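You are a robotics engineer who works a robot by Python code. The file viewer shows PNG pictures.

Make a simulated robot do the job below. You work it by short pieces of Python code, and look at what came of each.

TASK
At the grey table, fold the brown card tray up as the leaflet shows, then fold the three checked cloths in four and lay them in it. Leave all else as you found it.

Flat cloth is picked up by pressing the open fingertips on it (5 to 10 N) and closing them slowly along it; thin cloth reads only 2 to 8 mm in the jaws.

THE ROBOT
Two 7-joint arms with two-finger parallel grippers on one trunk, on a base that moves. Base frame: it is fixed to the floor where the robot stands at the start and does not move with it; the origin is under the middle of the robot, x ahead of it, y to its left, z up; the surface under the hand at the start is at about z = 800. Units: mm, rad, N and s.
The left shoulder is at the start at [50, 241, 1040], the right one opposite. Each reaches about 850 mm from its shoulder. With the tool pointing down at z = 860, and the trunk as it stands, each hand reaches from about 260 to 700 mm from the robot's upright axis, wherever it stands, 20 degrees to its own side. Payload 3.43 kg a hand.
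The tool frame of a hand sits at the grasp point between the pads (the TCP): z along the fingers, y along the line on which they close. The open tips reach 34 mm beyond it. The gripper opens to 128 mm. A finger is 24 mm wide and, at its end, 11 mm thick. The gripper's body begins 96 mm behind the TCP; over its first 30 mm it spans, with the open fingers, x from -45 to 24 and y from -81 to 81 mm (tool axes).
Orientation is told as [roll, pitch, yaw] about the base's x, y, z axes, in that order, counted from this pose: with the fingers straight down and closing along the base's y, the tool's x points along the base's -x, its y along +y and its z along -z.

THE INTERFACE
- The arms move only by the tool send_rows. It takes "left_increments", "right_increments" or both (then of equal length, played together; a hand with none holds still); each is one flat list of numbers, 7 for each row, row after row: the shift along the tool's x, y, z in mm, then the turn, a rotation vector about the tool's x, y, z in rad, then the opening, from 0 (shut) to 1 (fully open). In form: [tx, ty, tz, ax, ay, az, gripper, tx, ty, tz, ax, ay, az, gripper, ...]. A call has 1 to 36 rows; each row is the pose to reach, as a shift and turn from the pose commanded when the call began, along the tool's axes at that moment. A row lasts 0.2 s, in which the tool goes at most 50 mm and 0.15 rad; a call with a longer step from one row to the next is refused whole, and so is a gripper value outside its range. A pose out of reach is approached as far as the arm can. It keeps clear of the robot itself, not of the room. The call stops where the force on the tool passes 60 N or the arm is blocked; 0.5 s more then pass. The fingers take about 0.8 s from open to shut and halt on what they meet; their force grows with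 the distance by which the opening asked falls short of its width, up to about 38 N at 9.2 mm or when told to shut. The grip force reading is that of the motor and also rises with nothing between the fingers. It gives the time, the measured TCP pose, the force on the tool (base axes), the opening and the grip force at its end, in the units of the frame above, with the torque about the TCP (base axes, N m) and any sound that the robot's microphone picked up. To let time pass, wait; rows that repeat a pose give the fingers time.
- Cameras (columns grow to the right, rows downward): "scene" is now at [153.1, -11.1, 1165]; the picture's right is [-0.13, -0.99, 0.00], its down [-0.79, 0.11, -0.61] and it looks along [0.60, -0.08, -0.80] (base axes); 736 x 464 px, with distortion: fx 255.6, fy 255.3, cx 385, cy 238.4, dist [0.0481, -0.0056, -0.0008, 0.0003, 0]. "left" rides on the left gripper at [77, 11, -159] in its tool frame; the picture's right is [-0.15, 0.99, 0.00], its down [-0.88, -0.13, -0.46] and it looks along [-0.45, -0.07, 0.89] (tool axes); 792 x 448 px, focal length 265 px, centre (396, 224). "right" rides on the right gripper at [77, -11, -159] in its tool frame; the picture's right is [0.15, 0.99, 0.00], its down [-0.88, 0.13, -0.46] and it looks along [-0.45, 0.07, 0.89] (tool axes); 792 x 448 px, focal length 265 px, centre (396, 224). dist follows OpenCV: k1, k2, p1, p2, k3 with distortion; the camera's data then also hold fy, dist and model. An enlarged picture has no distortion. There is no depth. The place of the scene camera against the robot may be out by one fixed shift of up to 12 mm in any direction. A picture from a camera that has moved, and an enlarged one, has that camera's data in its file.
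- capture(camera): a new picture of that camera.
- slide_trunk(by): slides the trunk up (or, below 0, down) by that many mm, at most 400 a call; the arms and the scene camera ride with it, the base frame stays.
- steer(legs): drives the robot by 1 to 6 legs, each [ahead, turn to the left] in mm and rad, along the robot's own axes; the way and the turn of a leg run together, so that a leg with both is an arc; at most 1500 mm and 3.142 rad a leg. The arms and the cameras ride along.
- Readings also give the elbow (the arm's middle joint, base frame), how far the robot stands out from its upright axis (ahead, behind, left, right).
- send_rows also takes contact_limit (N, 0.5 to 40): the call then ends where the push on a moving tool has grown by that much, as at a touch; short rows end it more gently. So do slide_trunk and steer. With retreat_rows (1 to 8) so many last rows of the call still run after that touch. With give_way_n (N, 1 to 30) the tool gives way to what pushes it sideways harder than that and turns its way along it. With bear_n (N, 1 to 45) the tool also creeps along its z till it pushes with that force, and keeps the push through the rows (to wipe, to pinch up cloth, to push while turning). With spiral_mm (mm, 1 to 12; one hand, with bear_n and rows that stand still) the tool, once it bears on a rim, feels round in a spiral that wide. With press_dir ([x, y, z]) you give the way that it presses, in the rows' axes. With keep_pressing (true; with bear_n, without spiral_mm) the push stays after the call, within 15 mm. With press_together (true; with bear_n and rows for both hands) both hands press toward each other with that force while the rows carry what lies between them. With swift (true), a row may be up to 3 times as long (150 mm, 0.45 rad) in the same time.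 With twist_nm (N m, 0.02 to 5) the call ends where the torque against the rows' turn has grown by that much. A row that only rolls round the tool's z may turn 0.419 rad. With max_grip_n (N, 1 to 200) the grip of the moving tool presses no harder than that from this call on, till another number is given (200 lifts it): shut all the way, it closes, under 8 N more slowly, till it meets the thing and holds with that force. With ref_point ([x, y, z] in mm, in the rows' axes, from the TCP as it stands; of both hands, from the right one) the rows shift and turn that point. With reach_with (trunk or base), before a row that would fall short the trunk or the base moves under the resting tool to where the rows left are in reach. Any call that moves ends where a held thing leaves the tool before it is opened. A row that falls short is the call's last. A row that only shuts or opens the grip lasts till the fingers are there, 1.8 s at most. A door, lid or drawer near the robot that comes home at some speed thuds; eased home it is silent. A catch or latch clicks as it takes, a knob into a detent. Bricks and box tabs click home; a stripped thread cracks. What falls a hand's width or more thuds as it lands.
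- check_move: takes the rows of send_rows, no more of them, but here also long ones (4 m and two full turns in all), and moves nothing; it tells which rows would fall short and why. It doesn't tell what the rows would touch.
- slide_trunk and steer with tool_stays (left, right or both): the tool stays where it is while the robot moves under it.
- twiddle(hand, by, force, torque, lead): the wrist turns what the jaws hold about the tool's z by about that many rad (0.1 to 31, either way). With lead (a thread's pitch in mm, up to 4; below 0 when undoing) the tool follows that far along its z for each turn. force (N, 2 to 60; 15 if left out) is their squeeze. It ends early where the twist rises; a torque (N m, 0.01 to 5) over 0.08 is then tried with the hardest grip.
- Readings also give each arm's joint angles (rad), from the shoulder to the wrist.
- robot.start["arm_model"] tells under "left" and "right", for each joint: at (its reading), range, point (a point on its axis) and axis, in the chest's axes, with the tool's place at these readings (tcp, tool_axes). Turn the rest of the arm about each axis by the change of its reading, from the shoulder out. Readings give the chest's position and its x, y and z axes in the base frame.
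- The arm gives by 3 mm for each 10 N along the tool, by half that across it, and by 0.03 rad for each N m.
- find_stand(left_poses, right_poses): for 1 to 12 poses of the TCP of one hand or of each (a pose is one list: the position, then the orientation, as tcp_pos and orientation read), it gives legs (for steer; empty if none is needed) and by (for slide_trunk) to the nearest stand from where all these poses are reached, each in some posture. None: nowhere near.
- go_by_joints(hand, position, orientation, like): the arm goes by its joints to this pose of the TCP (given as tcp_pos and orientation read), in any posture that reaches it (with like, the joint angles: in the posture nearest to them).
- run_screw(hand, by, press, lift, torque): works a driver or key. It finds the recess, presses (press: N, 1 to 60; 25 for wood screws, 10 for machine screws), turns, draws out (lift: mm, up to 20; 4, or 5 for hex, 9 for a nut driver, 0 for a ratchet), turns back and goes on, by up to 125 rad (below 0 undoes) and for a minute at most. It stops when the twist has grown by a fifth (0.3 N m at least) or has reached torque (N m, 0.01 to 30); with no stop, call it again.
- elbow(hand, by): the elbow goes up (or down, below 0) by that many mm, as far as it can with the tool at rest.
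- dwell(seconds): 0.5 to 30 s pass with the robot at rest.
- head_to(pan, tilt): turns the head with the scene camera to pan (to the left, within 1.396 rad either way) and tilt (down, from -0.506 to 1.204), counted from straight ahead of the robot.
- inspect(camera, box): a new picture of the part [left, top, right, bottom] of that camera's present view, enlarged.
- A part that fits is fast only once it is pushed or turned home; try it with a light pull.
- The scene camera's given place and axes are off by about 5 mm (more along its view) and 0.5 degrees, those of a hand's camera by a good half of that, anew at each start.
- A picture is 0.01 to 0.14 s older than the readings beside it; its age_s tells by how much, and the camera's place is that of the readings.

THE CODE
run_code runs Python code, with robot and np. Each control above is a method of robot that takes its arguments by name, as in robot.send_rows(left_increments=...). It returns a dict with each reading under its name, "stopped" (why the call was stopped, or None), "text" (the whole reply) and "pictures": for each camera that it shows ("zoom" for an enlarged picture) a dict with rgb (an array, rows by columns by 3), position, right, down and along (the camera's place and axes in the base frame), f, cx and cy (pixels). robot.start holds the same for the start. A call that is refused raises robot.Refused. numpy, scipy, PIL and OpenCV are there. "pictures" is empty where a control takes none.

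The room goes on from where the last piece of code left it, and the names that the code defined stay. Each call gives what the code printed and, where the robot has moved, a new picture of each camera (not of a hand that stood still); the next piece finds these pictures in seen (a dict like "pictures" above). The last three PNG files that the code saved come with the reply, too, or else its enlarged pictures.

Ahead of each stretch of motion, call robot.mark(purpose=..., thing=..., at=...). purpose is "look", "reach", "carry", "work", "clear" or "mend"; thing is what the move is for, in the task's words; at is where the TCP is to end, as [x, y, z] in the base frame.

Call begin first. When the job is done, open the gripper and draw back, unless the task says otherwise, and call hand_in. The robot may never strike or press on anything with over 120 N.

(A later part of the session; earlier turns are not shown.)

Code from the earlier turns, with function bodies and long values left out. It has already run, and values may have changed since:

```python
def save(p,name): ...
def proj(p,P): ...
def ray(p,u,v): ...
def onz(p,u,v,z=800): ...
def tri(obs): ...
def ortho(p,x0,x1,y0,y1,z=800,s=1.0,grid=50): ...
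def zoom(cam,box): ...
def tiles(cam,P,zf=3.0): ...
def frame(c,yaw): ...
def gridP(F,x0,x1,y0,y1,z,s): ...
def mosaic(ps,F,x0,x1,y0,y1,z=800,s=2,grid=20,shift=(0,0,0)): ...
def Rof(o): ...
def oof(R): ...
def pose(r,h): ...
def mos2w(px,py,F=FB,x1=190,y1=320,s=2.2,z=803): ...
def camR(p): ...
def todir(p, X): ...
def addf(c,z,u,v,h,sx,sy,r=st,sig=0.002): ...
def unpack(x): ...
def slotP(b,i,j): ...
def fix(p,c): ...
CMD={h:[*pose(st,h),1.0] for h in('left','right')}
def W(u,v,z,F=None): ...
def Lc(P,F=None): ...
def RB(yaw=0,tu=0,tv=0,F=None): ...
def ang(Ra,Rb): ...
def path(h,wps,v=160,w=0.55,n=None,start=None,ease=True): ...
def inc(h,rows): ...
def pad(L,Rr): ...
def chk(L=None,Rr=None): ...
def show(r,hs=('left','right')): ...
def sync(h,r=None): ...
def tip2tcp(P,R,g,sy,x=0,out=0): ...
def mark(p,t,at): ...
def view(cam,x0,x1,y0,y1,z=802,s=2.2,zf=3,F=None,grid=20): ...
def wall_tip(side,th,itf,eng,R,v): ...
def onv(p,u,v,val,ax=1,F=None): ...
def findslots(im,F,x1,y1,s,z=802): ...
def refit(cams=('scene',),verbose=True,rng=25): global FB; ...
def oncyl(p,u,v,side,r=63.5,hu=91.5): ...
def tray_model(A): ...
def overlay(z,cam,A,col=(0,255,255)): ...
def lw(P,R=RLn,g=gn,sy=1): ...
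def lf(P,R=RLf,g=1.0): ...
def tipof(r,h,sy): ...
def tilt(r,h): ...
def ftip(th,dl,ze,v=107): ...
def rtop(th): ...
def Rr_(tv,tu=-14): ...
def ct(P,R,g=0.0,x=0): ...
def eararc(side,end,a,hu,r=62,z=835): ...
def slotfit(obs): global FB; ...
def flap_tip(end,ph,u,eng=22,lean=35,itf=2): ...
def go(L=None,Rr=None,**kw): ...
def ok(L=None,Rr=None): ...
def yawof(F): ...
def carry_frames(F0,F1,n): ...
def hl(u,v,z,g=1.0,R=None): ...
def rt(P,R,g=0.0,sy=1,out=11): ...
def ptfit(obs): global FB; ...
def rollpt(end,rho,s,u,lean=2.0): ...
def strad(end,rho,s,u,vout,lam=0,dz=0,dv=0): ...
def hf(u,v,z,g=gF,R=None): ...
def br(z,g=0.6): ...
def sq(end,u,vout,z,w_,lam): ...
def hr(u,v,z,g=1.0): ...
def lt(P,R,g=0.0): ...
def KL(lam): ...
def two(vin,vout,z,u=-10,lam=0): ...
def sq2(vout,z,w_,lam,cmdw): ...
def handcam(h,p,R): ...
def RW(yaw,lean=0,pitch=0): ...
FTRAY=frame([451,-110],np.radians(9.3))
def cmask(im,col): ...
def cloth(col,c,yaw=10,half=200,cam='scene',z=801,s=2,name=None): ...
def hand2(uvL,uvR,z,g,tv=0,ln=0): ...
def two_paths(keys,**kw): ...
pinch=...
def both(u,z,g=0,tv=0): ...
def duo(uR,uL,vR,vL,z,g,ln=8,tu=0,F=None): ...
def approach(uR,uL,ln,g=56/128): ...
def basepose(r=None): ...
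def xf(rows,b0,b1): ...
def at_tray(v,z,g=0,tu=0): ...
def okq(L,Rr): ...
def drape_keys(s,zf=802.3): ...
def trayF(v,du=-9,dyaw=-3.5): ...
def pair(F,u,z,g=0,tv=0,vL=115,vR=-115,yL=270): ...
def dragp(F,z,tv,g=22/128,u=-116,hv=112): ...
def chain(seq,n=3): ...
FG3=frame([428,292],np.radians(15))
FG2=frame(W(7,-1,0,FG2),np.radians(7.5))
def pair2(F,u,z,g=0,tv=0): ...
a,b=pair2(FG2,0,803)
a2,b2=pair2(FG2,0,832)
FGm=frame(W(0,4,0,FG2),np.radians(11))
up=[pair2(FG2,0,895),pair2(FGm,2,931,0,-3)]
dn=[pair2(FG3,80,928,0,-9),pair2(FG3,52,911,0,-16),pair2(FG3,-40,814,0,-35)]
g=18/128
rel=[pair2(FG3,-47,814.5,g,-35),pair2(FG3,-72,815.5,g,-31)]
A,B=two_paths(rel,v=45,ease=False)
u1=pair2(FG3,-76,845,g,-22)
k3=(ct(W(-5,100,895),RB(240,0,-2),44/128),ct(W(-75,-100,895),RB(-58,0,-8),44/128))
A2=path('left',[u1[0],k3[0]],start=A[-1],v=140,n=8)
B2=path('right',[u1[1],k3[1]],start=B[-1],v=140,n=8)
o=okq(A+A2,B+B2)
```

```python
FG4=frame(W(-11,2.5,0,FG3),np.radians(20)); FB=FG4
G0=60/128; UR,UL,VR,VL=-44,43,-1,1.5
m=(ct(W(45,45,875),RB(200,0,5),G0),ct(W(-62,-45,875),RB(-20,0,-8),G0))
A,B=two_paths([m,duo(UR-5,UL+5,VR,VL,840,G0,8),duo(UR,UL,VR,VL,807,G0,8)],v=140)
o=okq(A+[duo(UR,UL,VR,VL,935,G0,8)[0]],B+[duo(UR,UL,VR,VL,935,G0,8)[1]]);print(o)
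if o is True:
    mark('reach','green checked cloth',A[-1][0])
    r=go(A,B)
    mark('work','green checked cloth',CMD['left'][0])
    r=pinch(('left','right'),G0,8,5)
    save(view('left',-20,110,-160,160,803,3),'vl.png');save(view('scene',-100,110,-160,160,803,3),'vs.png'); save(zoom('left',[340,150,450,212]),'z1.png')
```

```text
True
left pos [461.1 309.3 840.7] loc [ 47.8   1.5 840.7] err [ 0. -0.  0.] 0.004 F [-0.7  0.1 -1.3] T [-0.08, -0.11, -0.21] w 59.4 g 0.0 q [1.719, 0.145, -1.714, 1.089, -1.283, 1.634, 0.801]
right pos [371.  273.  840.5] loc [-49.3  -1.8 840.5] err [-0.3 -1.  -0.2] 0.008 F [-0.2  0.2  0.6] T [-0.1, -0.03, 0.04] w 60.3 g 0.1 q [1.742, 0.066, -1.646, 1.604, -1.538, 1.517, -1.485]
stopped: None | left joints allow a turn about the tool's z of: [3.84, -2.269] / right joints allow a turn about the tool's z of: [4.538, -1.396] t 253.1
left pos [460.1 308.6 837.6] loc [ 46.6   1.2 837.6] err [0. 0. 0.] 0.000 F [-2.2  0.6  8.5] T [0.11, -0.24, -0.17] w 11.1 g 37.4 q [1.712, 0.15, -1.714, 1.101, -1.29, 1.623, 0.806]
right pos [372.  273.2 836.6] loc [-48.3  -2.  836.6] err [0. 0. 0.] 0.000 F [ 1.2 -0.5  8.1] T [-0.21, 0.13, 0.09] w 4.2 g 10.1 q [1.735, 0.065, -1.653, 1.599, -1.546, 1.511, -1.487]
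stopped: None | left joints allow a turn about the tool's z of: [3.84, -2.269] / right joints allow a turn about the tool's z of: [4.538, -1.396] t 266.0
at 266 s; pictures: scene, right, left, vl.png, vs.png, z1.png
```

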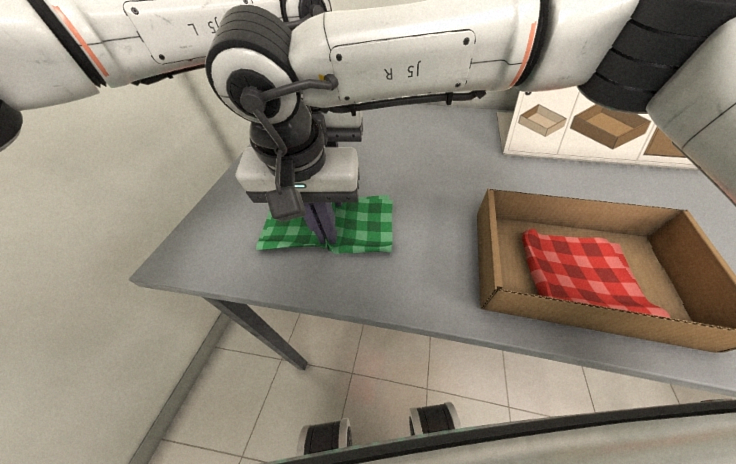

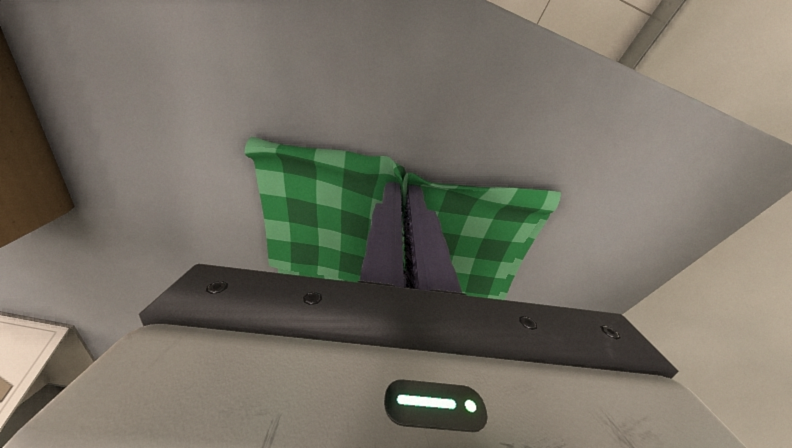

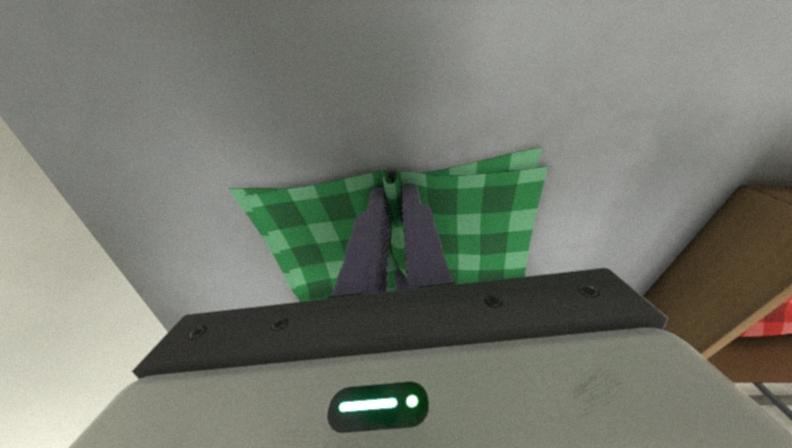

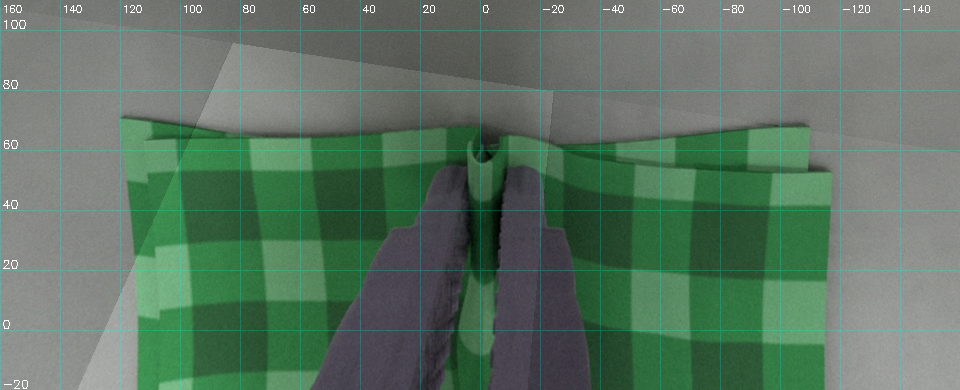

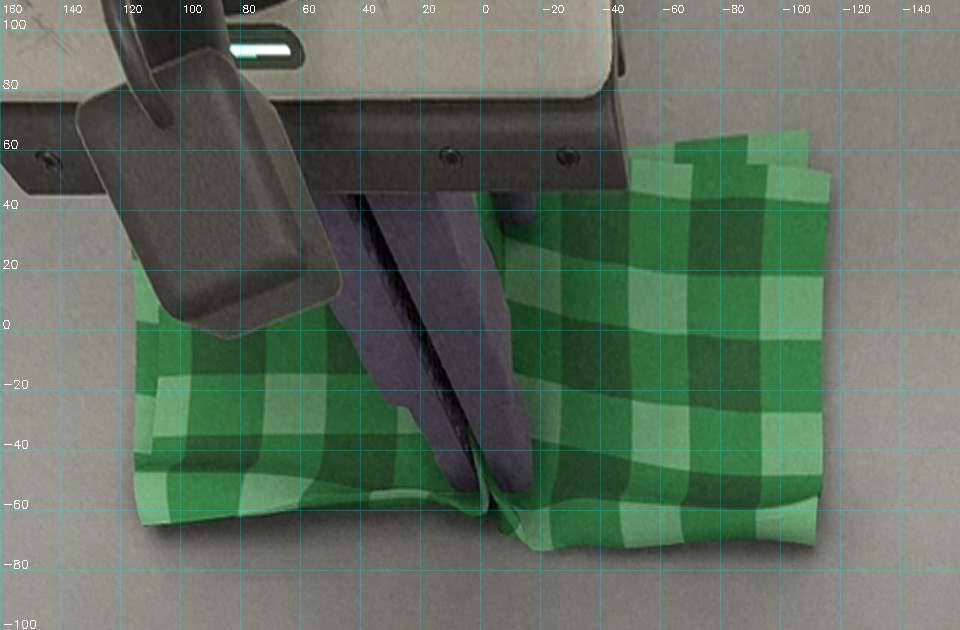

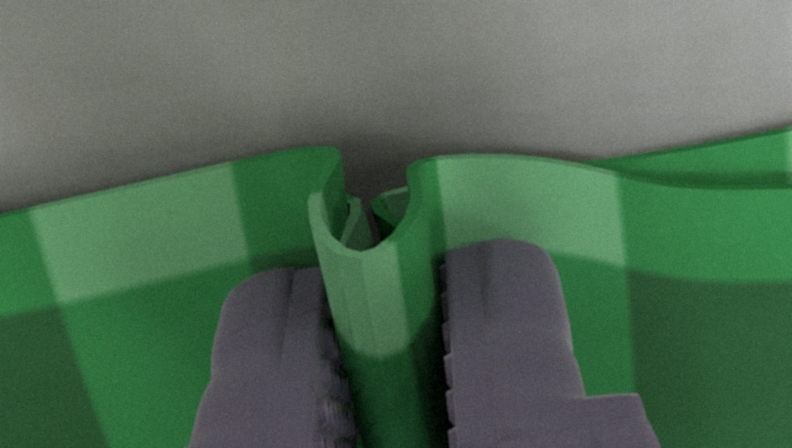

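```python
for h in('left','right'): CMD[h][0]=CMD[h][0]+CMD[h][1][:,2]*4.5
a,b=duo(UR,UL,VR,VL,805,0,8); a2,b2=duo(UR,UL,VR,VL,868,0,8)
A=[a]*3+path('left',[a2],start=a,v=80);B=[b]*3+path('right',[b2],start=b,v=80)
r=go(A,B); sync('left');sync('right')
save(zoom('left',[250,100,550,270]),'z1.png'); save(zoom('right',[250,100,550,270]),'z2.png'); save(zoom('scene',[220,130,430,280]),'z3.png')
b0=basepose()
def trayF(v,du=-3,dyaw=-1): return frame(W(du,v,0,FTRAY),yawof(FTRAY)+np.radians(dyaw))
F1=frame(FG4[0][:2]+[-3,-3],np.radians(23));F2=frame(FG4[0][:2]+[4,-25],np.radians(44))
A,B=two_paths([duo(UR,UL,VR,VL,932,0,8,0,F1),duo(UR,UL,VR,VL,1003,0,8,0,F2)],v=110,w=.4); print(okq(A,B))
def dk(s,d=0,c=4):
    return [at_tray(c-66*s,1000),at_tray(c-82*s,965,0,-3*s),at_tray(c-102*s,928,0,-14*s),at_tray(c-74*s,915+d*.4,0,-18*s),at_tray(c-34*s,884+d,0,-24*s),at_tray(c+33*s,818+d,0,-29*s),at_tray(c+56*s,821+d,22/128,-25*s),at_tray(c+58*s,900,22/128,-12*s)]
for hd in(-.45,-.5,-.55,-.6,-.65,-.7):
    b1=np.array([b0[0],b0[1],hd]); sA=xf([A[-1]],b1,b0)[0]; sB=xf([B[-1]],b1,b0)[0]; keys=dk(-1,10)
    A2=path('left',[k[0] for k in keys],start=sA,n=26);B2=path('right',[k[1] for k in keys],start=sB,n=26)
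    print(hd,len(A2),len(B2),okq(A+xf(A2,b0,b1),B+xf(B2,b0,b1)))
```

```text
left pos [461.1 309.4 900.8] loc [ 47.8   1.6 900.8] err [ 0.   0.1 -0.9] 0.004 F [-3.3 -1.2 -3.3] T [0.36, -0.15, -0.15] w 4.2 g 12.4 q [1.806, 0.131, -1.663, 1.038, -1.236, 1.738, 0.787]
right pos [371.4 273.5 901.8] loc [-48.8  -1.5 901.8] err [ 0.1 -0.5  0.1] 0.002 F [ 1.7 -0.5  0.9] T [-0.11, 0.14, -0.04] w 3.9 g 9.2 q [1.833, 0.065, -1.557, 1.56, -1.447, 1.611, -1.515]
stopped: None | left joints allow a turn about the tool's z of: [3.665, -2.269] / right joints allow a turn about the tool's z of: [4.887, -1.396] t 267.9
True
-0.45 26 26 left hand would fall short: row 30, 31 (row 30: joint 6 at its end (1 is at the shoulder); short by 19.0 mm and 0.035 rad; another posture o
-0.5 26 26 True
-0.55 26 26 True
-0.6 26 26 True
-0.65 26 26 True
-0.7 26 26 right hand would fall short: row 18, 19 (row 18: the arm would meet the robot's body; short by 8.0 mm and 0.035 rad; another posture of the
at 268 s; pictures: scene, right, left, z1.png, z2.png, z3.png
```

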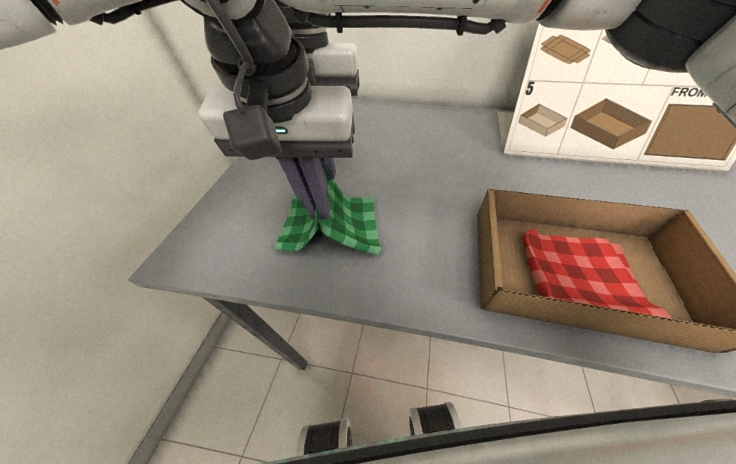

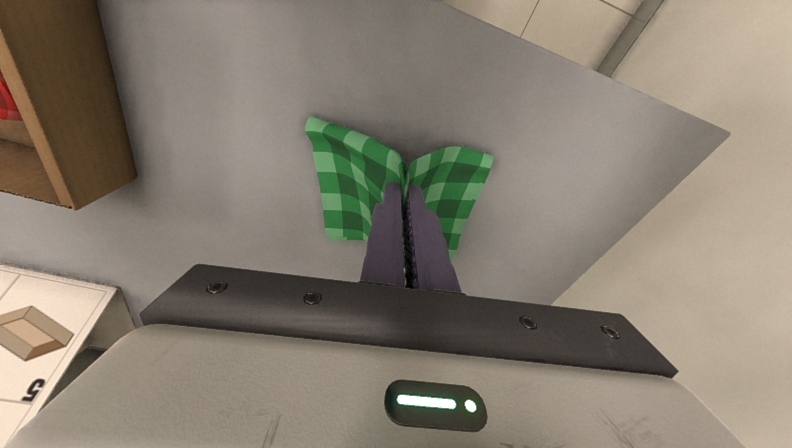

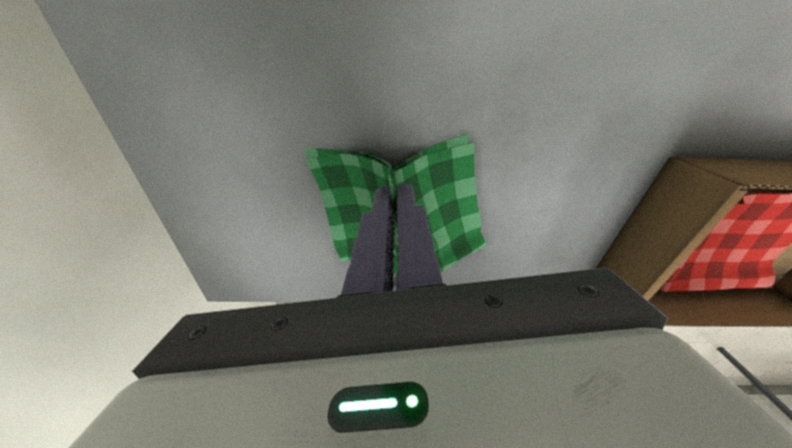

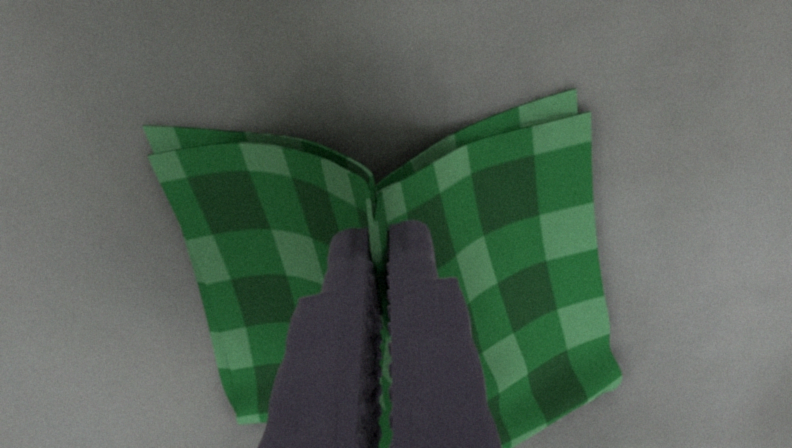

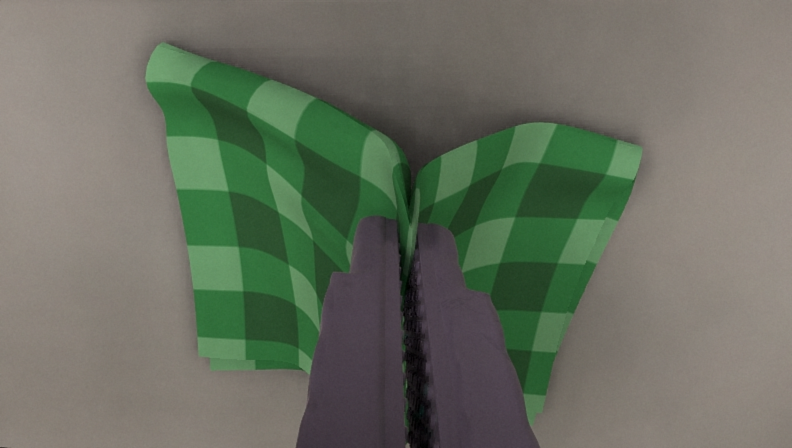

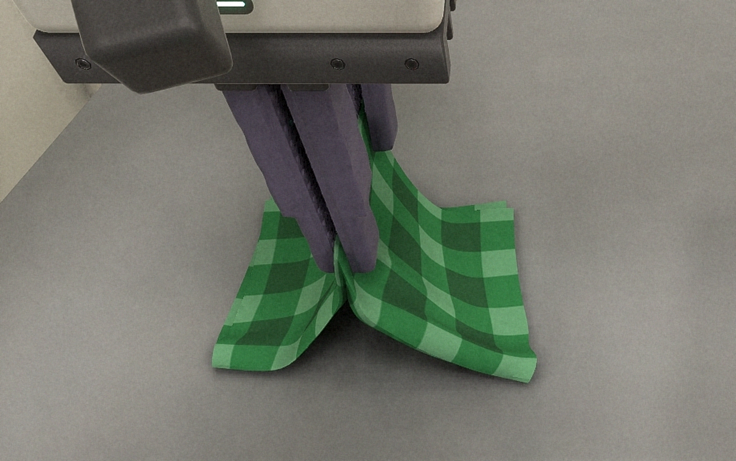

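```python
mark('carry','green checked cloth',at_tray(70,1000)[0][0])
r=go(A,B)
zs=fix(zoom('scene',[200,40,480,240]),'scene'); zr=fix(zoom('right',[250,100,550,270]),'right'); zl=fix(zoom('left',[250,100,550,270]),'left')
save(zl,'z1.png');save(zr,'z2.png');save(zs,'z3.png')
M=F2[0][:2]-basepose()[:2]; T_=W(-3,66,0,FTRAY)[:2]-basepose()[:2]; turn=np.arctan2(T_[1],T_[0])-np.arctan2(M[1],M[0]); print(turn,np.hypot(*M),np.hypot(*T_))
```

```text
left pos [ 454.2  300.6 1036.8] loc [  38.3   -4.3 1036.8] err [ 0.2 -0.2  0.1] 0.004 F [-2.  -0.  -2.9] T [0.07, -0.02, -0.18] w 4.2 g 11.4 q [2.021, 0.061, -1.592, 0.827, -1.107, 1.936, 1.143]
right pos [ 386.2  232.1 1037.1] loc [ -49.   -45.4 1037.1] err [-0.2  0.1  0.4] 0.005 F [ 1.1  1.4 -0.4] T [-0.37, 0.04, -0.12] w 3.9 g 9.0 q [2.042, 0.194, -1.4, 1.503, -1.236, 1.778, -2.044]
stopped: None | left joints allow a turn about the tool's z of: [4.189, -1.92] / right joints allow a turn about the tool's z of: [5.76, -0.873] t 270.2
-0.7107026187662573 465.0563829399917 426.81494010140284
at 270 s; pictures: scene, right, left, z1.png, z2.png, z3.png
```

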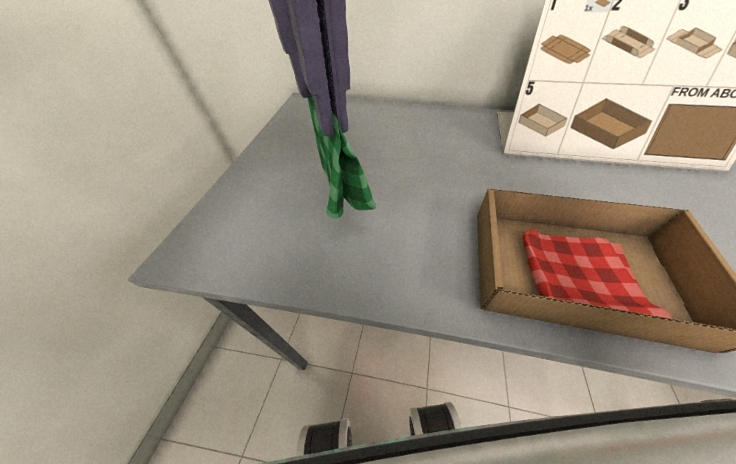

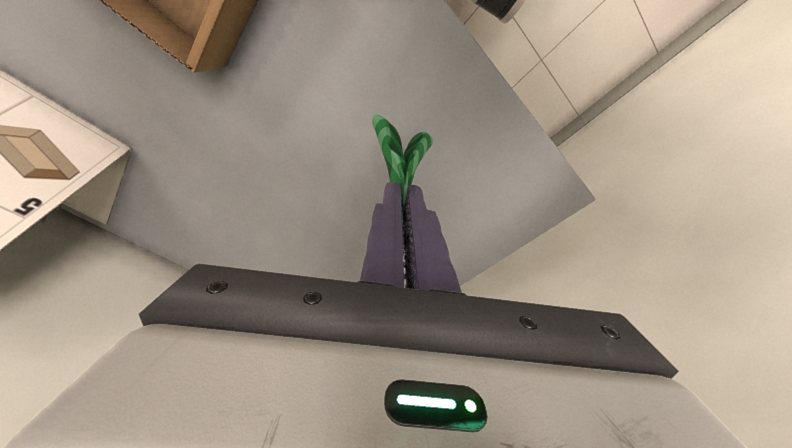

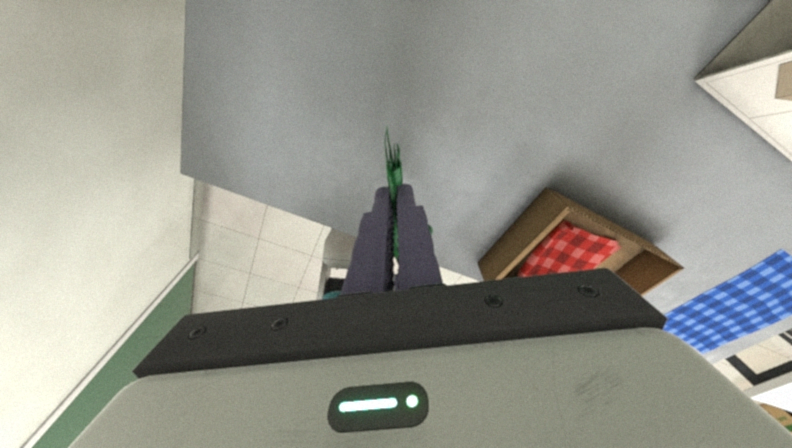

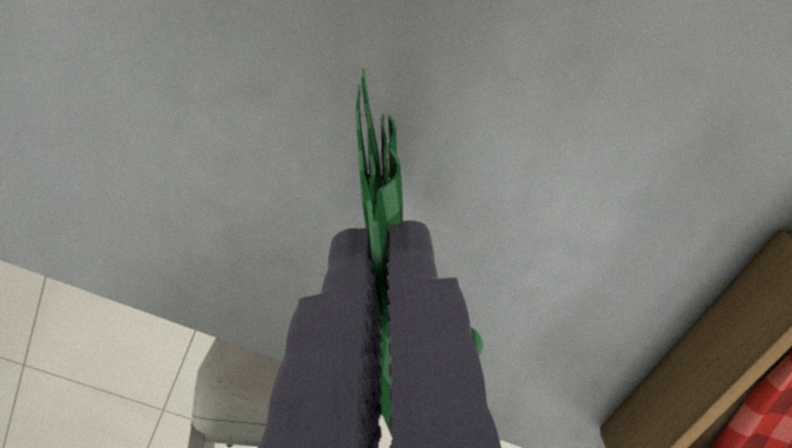

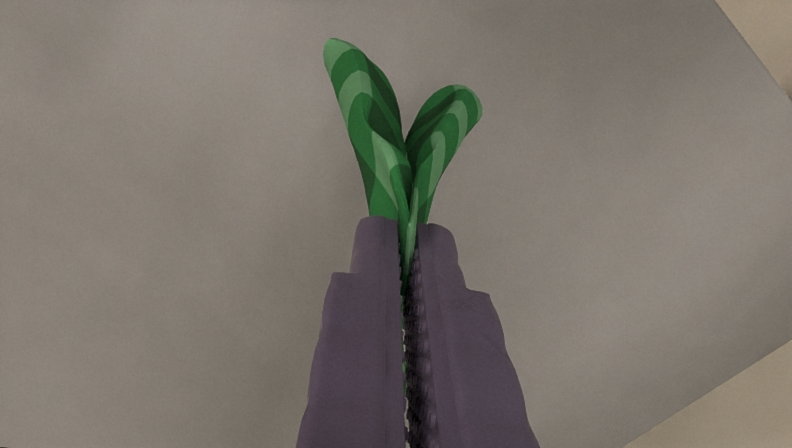

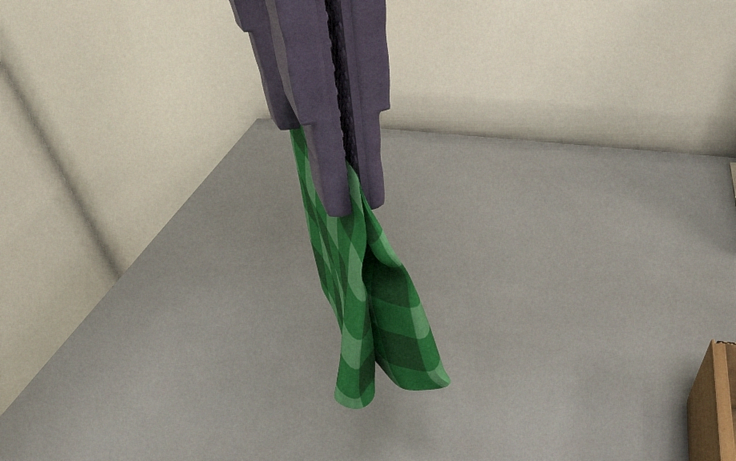

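```python
for o in [[(zs,353,407),(zr,462,86)],[(zs,449,384),(zr,333,38)]]:
    X,res=tri(o); print(Lc(X,F2).round(),res)
r=robot.steer(legs=[[0,-0.72]]); LAST=r; print(basepose(),r['stopped'])
r=robot.steer(legs=[[0,-0.57-basepose()[2]]],tool_stays='both'); LAST=r; sync('left');sync('right'); print(basepose(),r['stopped'])
FB=FTRAY; show(r)
save(view('scene',-140,140,-180,180,866,2.4),'vs.png');save(view('left',-140,140,-180,180,866,2),'vl.png')
```

```text
[-67.  21. 894.] [0.9 0.9]
[-80. -33. 902.] [1.7 1.7]
[19.3   30.8   -0.247] None
[23.    33.6   -0.564] None
left pos [ 523.4  -52.7 1035.9] loc [  80.7   44.8 1035.9] err [0. 0. 0.] 0.000 F [-0.3  1.1 -3.2] T [-0.12, 0.01, 0.04] w 4.2 g 12.6 q [2.065, 0.606, -1.597, 1.34, -1.082, 1.927, 1.443]
right pos [ 427.5  -59.2 1036.2] loc [ -15.    53.9 1036.2] err [0. 0. 0.] 0.000 F [ 0.5 -1.1  0.5] T [0.07, 0.17, 0.01] w 3.9 g 8.8 q [2.049, -0.195, -1.361, 1.157, -1.276, 1.747, -2.313]
stopped: None |  t 277.6
at 279 s; pictures: scene, right, left, vs.png, vl.png
```

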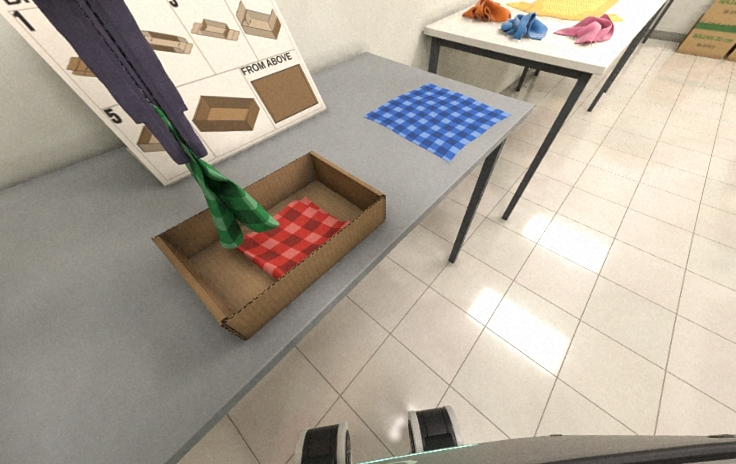

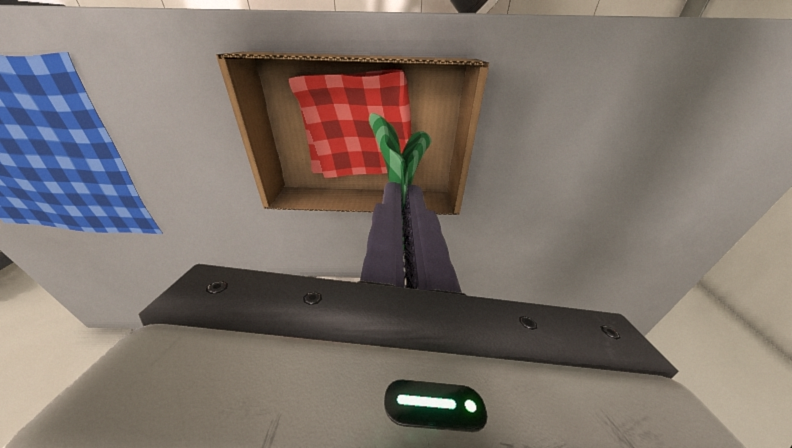

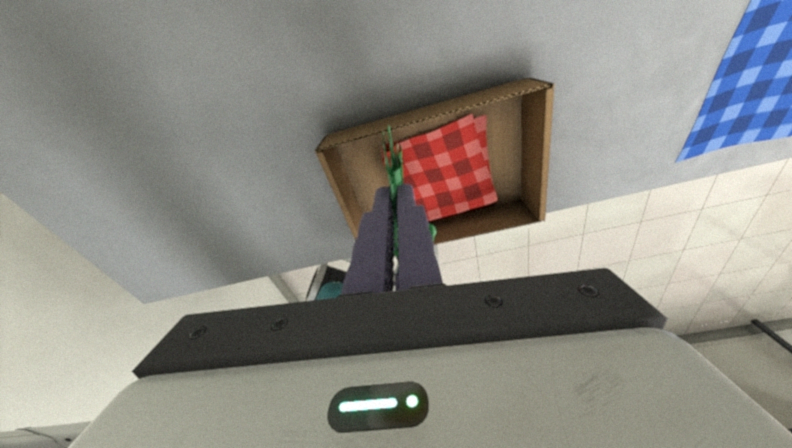

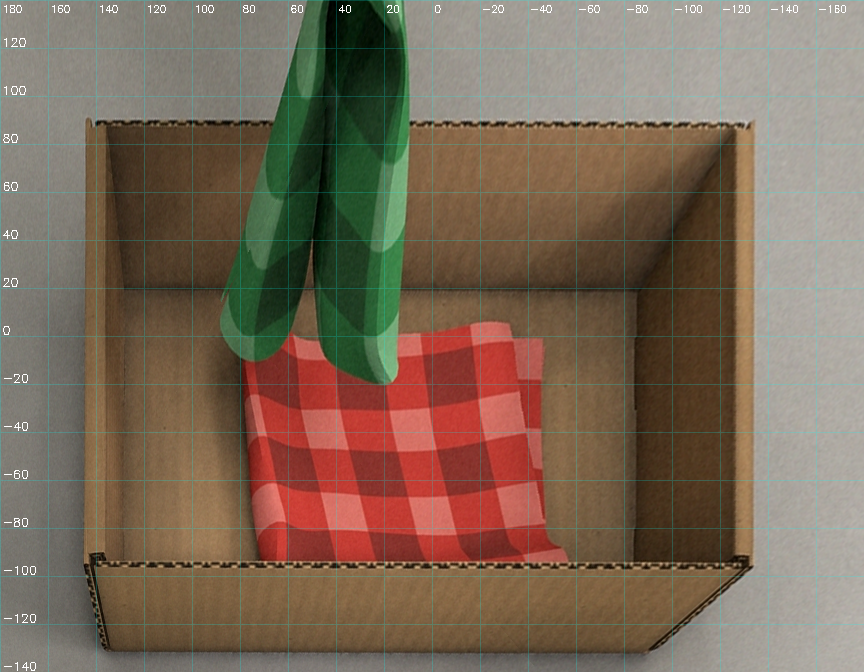

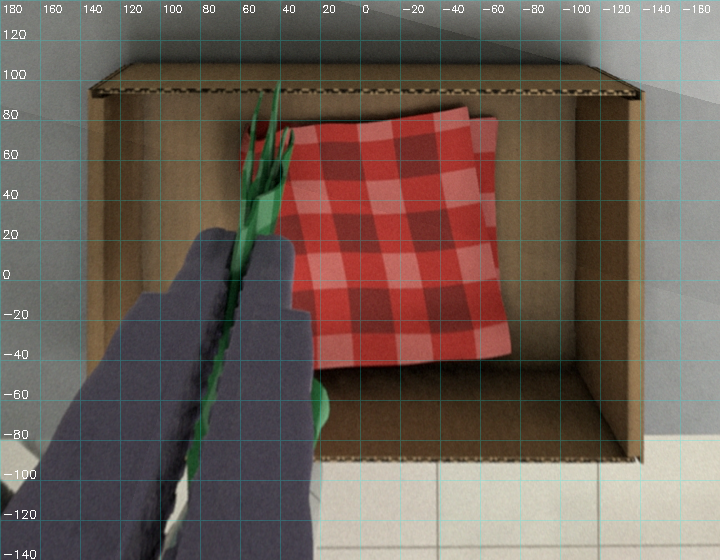

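```python
save(view('right',-140,140,-180,180,866,2.4),'vr.png')
save(view('right',-110,110,-150,150,812,2.4),'vr2.png');save(view('left',-110,110,-150,150,812,2.4),'vl2.png')
```

```text
at 279 s; pictures: vr.png, vr2.png, vl2.png
```

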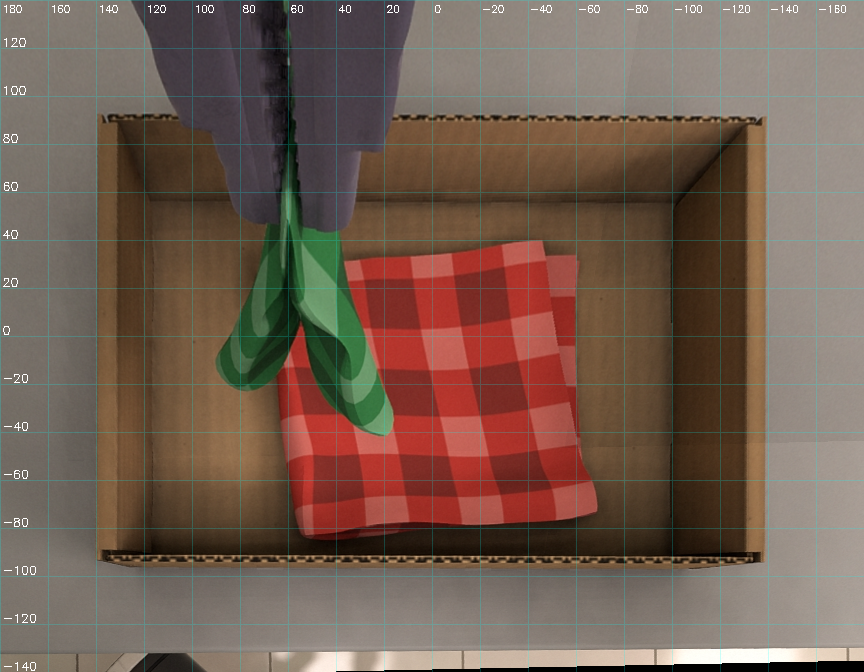

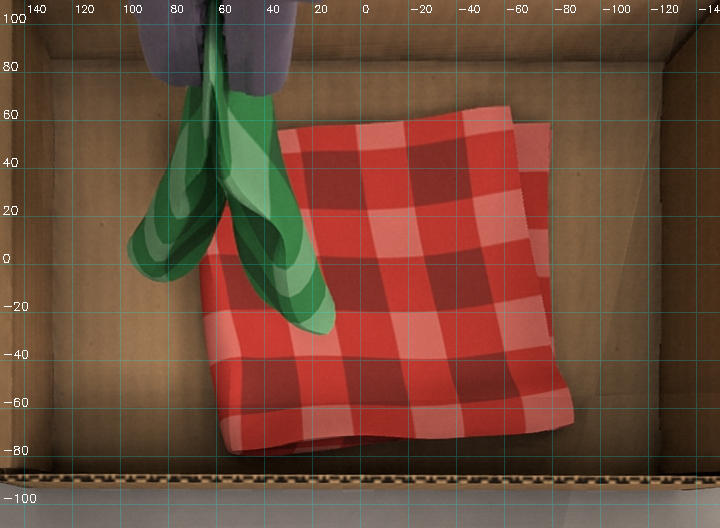

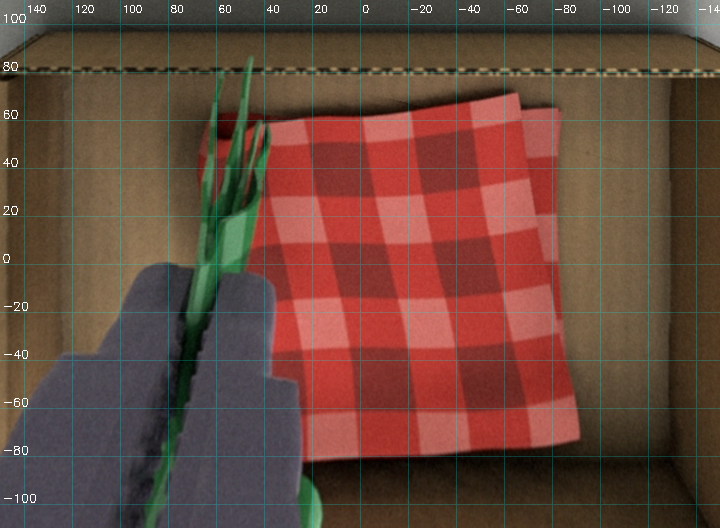

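```python
def trayF(v,du=2,dyaw=-1): return frame(W(du,v,0,FTRAY),yawof(FTRAY)+np.radians(dyaw))
keys=[at_tray(68,998),at_tray(84,965,0,5),at_tray(103,932,0,15)]
keys2=[at_tray(74,922,0,19),at_tray(32,894,0,24),at_tray(-46,826,0,29)]
A,B=two_paths(keys,v=80,w=.35)
A2=path('left',[k[0] for k in keys2],start=A[-1],v=85,n=13);B2=path('right',[k[1] for k in keys2],start=B[-1],v=85,n=13)
g=20/128
rel=[at_tray(-52,826,g,28),at_tray(-70,828,g,25),at_tray(-70,905,g,10)]
o=okq(A+A2+[k[0] for k in rel],B+B2+[k[1] for k in rel]);print(o,len(A))
if o is True:
    mark('carry','green checked cloth',A2[-1][0])
    r=go(A+A2,B+B2)
    save(zoom('left',[220,60,600,275]),'z1.png'); save(zoom('right',[220,60,600,275]),'z2.png'); save(zoom('scene',[150,140,420,340]),'z3.png')
```

```text
True 9
left pos [ 509.2 -162.3  855.4] loc [ 49.  -61.  855.4] err [-0.6  0.5 -0. ] 0.002 F [-1.8  1.1 -3.2] T [0.15, -0.23, -0.18] w 4.2 g 11.9 q [1.73, -0.157, -2.094, 0.466, -1.025, 2.0, 1.297]
right pos [ 415.  -179.7  855.3] loc [-46.8 -63.  855.3] err [ 0.3 -0.5 -0.1] 0.005 F [1.4 0.8 1. ] T [-0.22, 0.31, -0.1] w 3.9 g 9.2 q [1.456, 0.361, -1.344, 1.494, -1.292, 1.407, -2.704]
stopped: None | left joints allow a turn about the tool's z of: [4.189, -1.745] / right joints allow a turn about the tool's z of: [6.283, -0.349] t 284.1
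at 284 s; pictures: scene, right, left, z1.png, z2.png, z3.png
```

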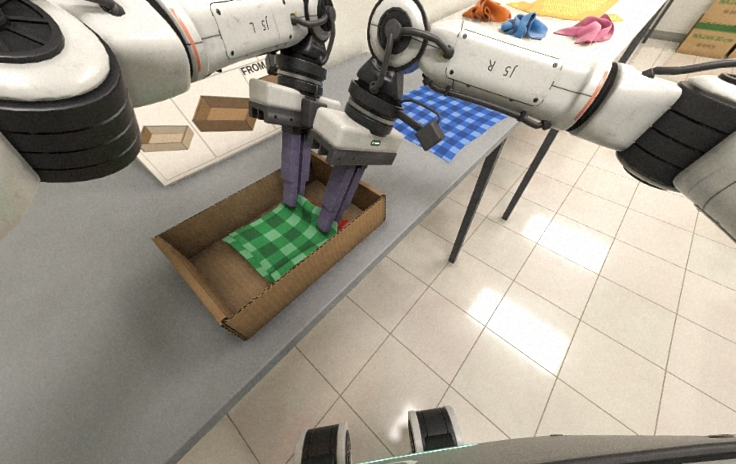

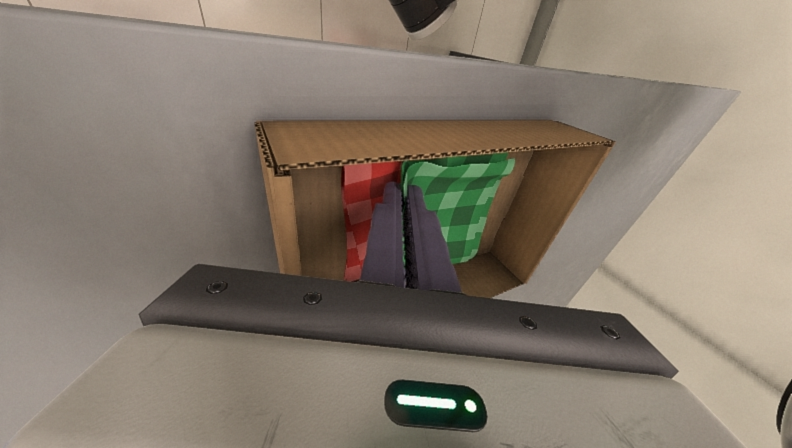

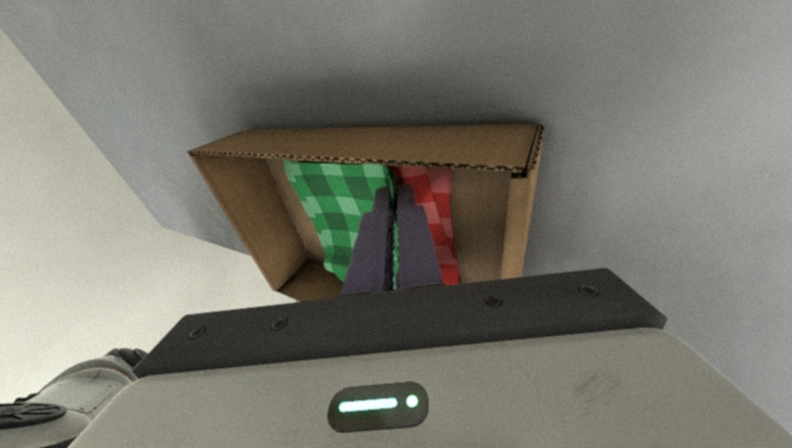

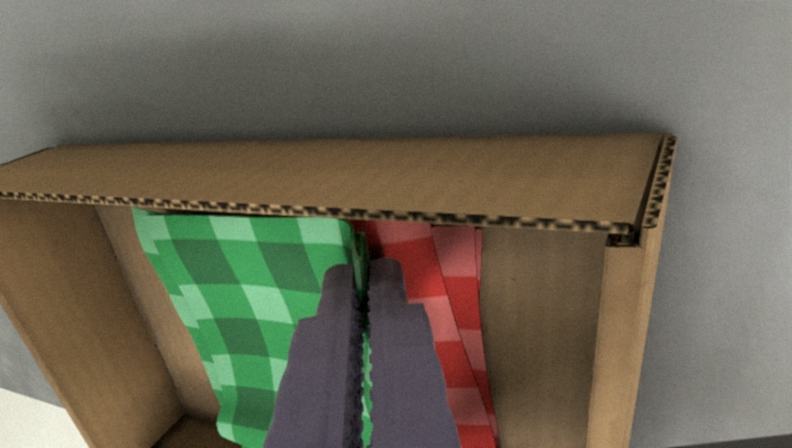

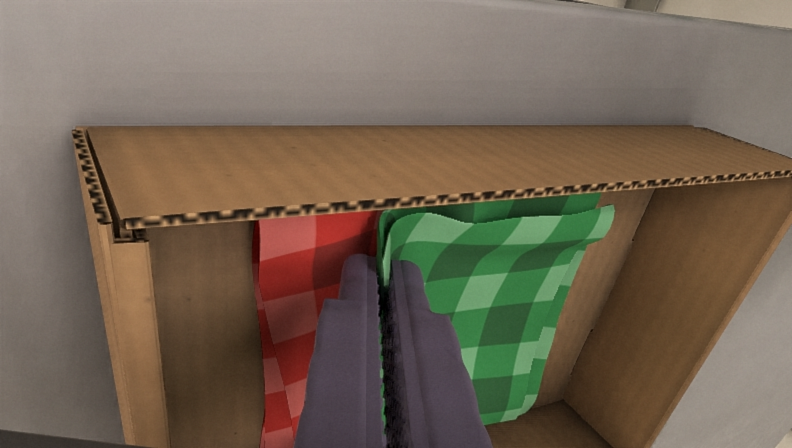

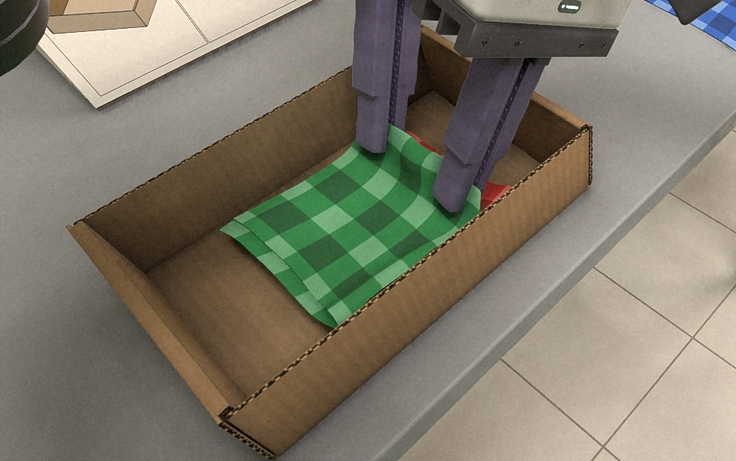

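```python
S=fix(robot.capture(camera='scene')['pictures']['scene'],'scene')
print('white table', [onz(S,u,v,750).round() for u,v in[(601,68),(426,28)]], [onz(S,u,v,0).round() for u,v in[(506,218),(453,262)]])
b0=basepose(); bB=np.array([90,-380,-0.38])
FBL=frame([580,-610],np.radians(5.5)); FB3=frame([522,-580],np.radians(-1))
def duoM(uN,uF,vN,vF,z,g,ln=8,tu=0,F=None):
    """L near (yaw 0), R far (yaw -180)"""
    a,b=duo(uN,uF,vN,vF,z,g,ln,tu,F); return b,a
def pairI(F,u,z,g=0,tv=0,hv=117): return ct(W(u,hv,z,F),RB(90,0,tv,F),g),ct(W(u,-hv,z,F),RB(-90,0,tv,F),g)
def X(k,b1): return tuple(xf([x],b0,b1)[0] for x in k)
g=20/128
A,B=two_paths([at_tray(-52,826,g,28),at_tray(-70,828,g,25)],v=45,ease=False)
hov=X(pairI(FBL,-50,915,g,-5,122),bB)
up=[at_tray(-70,862,g,18),at_tray(-62,912,g,7)]
A2=path('left',[k[0] for k in up]+[hov[0]],start=A[-1],v=150,w=.7,n=19);B2=path('right',[k[1] for k in up]+[hov[1]],start=B[-1],v=150,w=.7,n=19)
print(len(A),len(A2),len(B2),okq(A+A2,B+B2)); print([h[0].round() for h in hov])
pre=[(A[-1],B[-1])]+[(A2[i],B2[i]) for i in(4,9,13,18)]
def cat(seq): return [k[0] for k in seq],[k[1] for k in seq]
f1=[pairI(FBL,0,803,G0),pairI(FBL,0,900),pairI(FB3,85,930,0,-9),pairI(FB3,25,880,0,-22),pairI(FB3,-35,814,0,-35),pairI(FB3,-66,816,g,-31),pairI(FB3,-60,870,g,-15)]
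mid=(ct(W(-75,95,895,FB3),RB(55,0,-8,FB3),G0),ct(W(-5,-100,895,FB3),RB(-120,0,-2,FB3),G0))
mid2=(ct(W(-62,45,875,FB3),RB(20,0,-8,FB3),G0),ct(W(45,-45,875,FB3),RB(-160,0,5,FB3),G0))
f2=[mid,mid2,duoM(-50,43,0,0,804,G0,8,0,FB3),duoM(-50,43,0,0,935,0,8,0,FB3),duoM(-44,43,0,0,1003,0,8,0,frame([505,-545],np.radians(-25)))]
print(okq(*cat(pre+[X(k,bB) for k in f1+f2])))
def at_trayM(v,z,g=0,tu=0): return duoM(-44,43,0,0,z,g,8,tu,trayF(v,2,0))
for ht in(.75,.8,.85,.9,.95,1.0):
    bT=np.array([bB[0],bB[1],ht]); s=1;d=18
    dr=[at_trayM(-68,1000),at_trayM(-84,965,0,-5),at_trayM(-103,935,0,-15),at_trayM(-32,900,0,-24),at_trayM(44,838,0,-29),at_trayM(68,840,g,-25),at_trayM(68,910,g,-10)]
    print(ht,okq(*cat(pre+[X(k,bB) for k in [f1[0]]+f2]+[X(k,bT) for k in dr])))
```

```text
white table [array([  470., -1371.,   750.]), array([ 1243., -1244.,   750.])] [array([  467., -1273.,     0.]), array([ 463., -796.,    0.])]
3 19 19 True
[array([ 421., -156.,  949.]), array([ 399., -399.,  949.])]
left hand would fall short: row 14, 15, 16, 17 (row 14: joint 3, 7 at its end (1 is at the shoulder); short by 14.0 mm and 1.449 rad; anothe | right hand would fall short: row 15, 16, 17 (row 15: joint 7 at its end (1 is at the shoulder); short by 40.0 mm and 2.775 rad; another post
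0.75 left hand would fall short: row 8, 9, 10, 11, 12, 13, 14, 18 (row 8: joint 3, 7 at its end (1 is at the shoulder); short by 14.0 mm and 1.44 | right hand would fall short: row 9, 10, 11, 12, 13, 14, 15, 16, 17, 18 (row 9: joint 7 at its end (1 is at the shoulder); short by 40.0 mm a
0.8 left hand would fall short: row 8, 9, 10, 11, 12, 13, 14, 18 (row 8: joint 3, 7 at its end (1 is at the shoulder); short by 14.0 mm and 1.44 | right hand would fall short: row 9, 10, 11, 12, 13, 14, 15, 16, 17, 18 (row 9: joint 7 at its end (1 is at the shoulder); short by 40.0 mm a
0.85 left hand would fall short: row 8, 9, 10, 11, 12, 13, 14 (row 8: joint 3, 7 at its end (1 is at the shoulder); short by 14.0 mm and 1.449 ra | right hand would fall short: row 9, 10, 11, 12, 13, 14, 15, 16, 17, 18 (row 9: joint 7 at its end (1 is at the shoulder); short by 40.0 mm a
0.9 left hand would fall short: row 8, 9, 10, 11, 12, 13, 14 (row 8: joint 3, 7 at its end (1 is at the shoulder); short by 14.0 mm and 1.449 ra | right hand would fall short: row 9, 10, 11, 12, 13, 14, 15, 16, 17, 18 (row 9: joint 7 at its end (1 is at the shoulder); short by 40.0 mm a
0.95 left hand would fall short: row 8, 9, 10, 11, 12, 13, 14 (row 8: joint 3, 7 at its end (1 is at the shoulder); short by 14.0 mm and 1.449 ra | right hand would fall short: row 9, 10, 11, 12, 13, 14, 15, 16, 17, 18 (row 9: joint 7 at its end (1 is at the shoulder); short by 40.0 mm a
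1.0 left hand would fall short: row 8, 9, 10, 11, 12, 13, 14, 15 (row 8: joint 3, 7 at its end (1 is at the shoulder); short by 14.0 mm and 1.44 | right hand would fall short: row 9, 10, 11, 12, 13, 14, 15, 16, 17, 18 (row 9: joint 7 at its end (1 is at the shoulder); short by 40.0 mm a
at 284 s; pictures: scene
```

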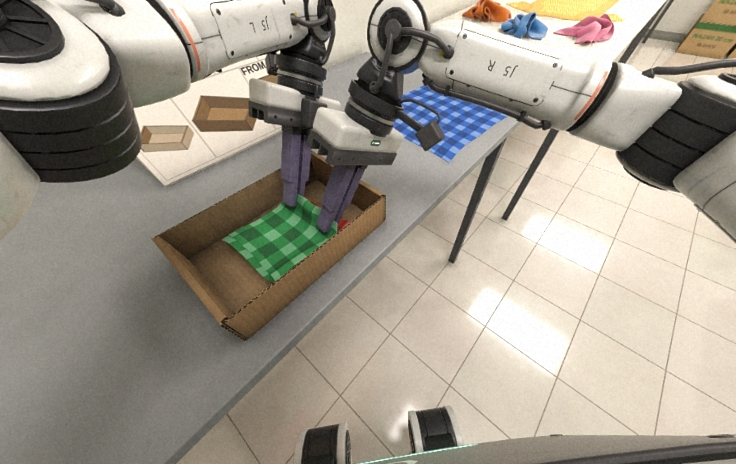

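```python
def incU(h,rows):
    a=np.array(inc(h,rows)).reshape(-1,7); prev=np.zeros(3)
    for r_ in a:
        v=r_[3:6]; n=np.linalg.norm(v)
        if n>1e-6:
            alt=v*(n-2*np.pi)/n
            if np.linalg.norm(alt-prev)<np.linalg.norm(v-prev): r_[3:6]=alt
        prev=r_[3:6].copy()
    return a.ravel().tolist()
def okU(L,Rr):
    t=robot.check_move(left_increments=incU('left',L),right_increments=incU('right',Rr))['text']
    return True if 'every row is in reach' in t else ' | '.join(l[:150] for l in t.strip().split('\n'))
print(okU(*cat(pre+[X(k,bB) for k in f1+f2])))
for ht in(.75,.8,.85,.9,.95,1.0):
    bT=np.array([bB[0],bB[1],ht])
    print(ht,okU(*cat(pre+[X(k,bB) for k in [f1[0]]+f2]+[X(k,bT) for k in dr])))
```

```text
True
0.75 right hand would fall short: row 16, 17, 18 (row 16: the arm would meet the robot's body; short by 41.0 mm and 0.087 rad; no clear posture reaches the
0.8 right hand would fall short: row 16, 17, 18 (row 16: joint 6 at its end (1 is at the shoulder); short by 22.0 mm and 0.017 rad; no clear posture reach
0.85 right hand would fall short: row 17, 18 (row 17: joint 3, 6 at its end (1 is at the shoulder); short by 24.0 mm and 0.14 rad; another posture of the a
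0.9 True
0.95 True
1.0 True
at 284 s; pictures: scene
```

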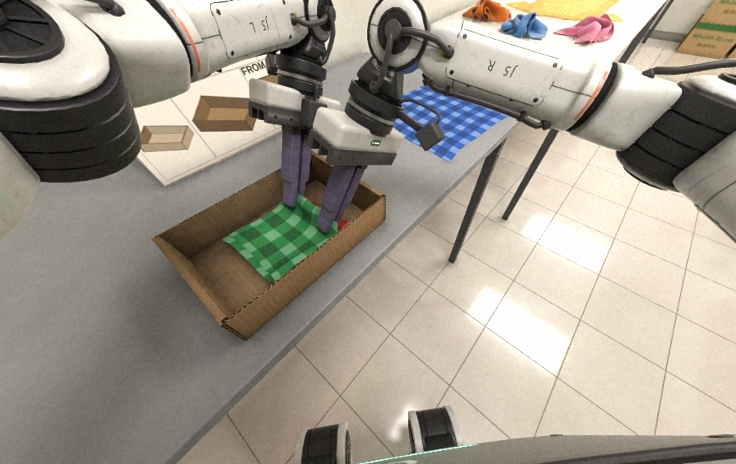

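```python
mark('clear','green checked cloth',A2[-1][0])
r=go(A+A2,B+B2)
save(zoom('scene',[150,140,420,340]),'z3.png'); save(view('left',-110,110,-150,150,820,2.4),'vl2.png')
```

```text
left pos [ 473.4 -161.3  947.7] loc [ 13.8 -54.2 947.7] err [0. 0. 0.] 0.000 F [ 3.9 -5.3 -4.4] T [0.61, 0.45, 0.42] w 20.4 g 0.1 q [2.032, 0.166, -1.88, 1.154, -1.011, 1.77, 0.654]
right pos [ 395.  -224.2  947.1] loc [ -73.7 -103.6  947.1] err [0. 0. 0.] 0.000 F [-3.2  6.8  1.6] T [-0.68, -0.31, 0.08] w 20.1 g 0.2 q [1.887, 0.323, -1.503, 1.698, -1.457, 1.602, -1.478]
stopped: stopped in row 17 (left hand): the force on the tool passed its limit at 71 N (the readings are from after the stop) (hand on the other arm); the commanded pose is now the measured one | left joints allow a turn about the tool's z of: [1.571, -2.618] / right joints allow a turn about the tool's z of: [1.745, -1.396] / stops so far: 1, the hardest at 71 N / stopped in row 17 (left hand): the force on the tool passed its limit at 71 N (the readings are from after the stop) (hand on the other arm); the commanded pose is now the measured one t 287.9
at 288 s; hardest force stop 71 N; pictures: scene, right, left, z3.png, vl2.png
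```

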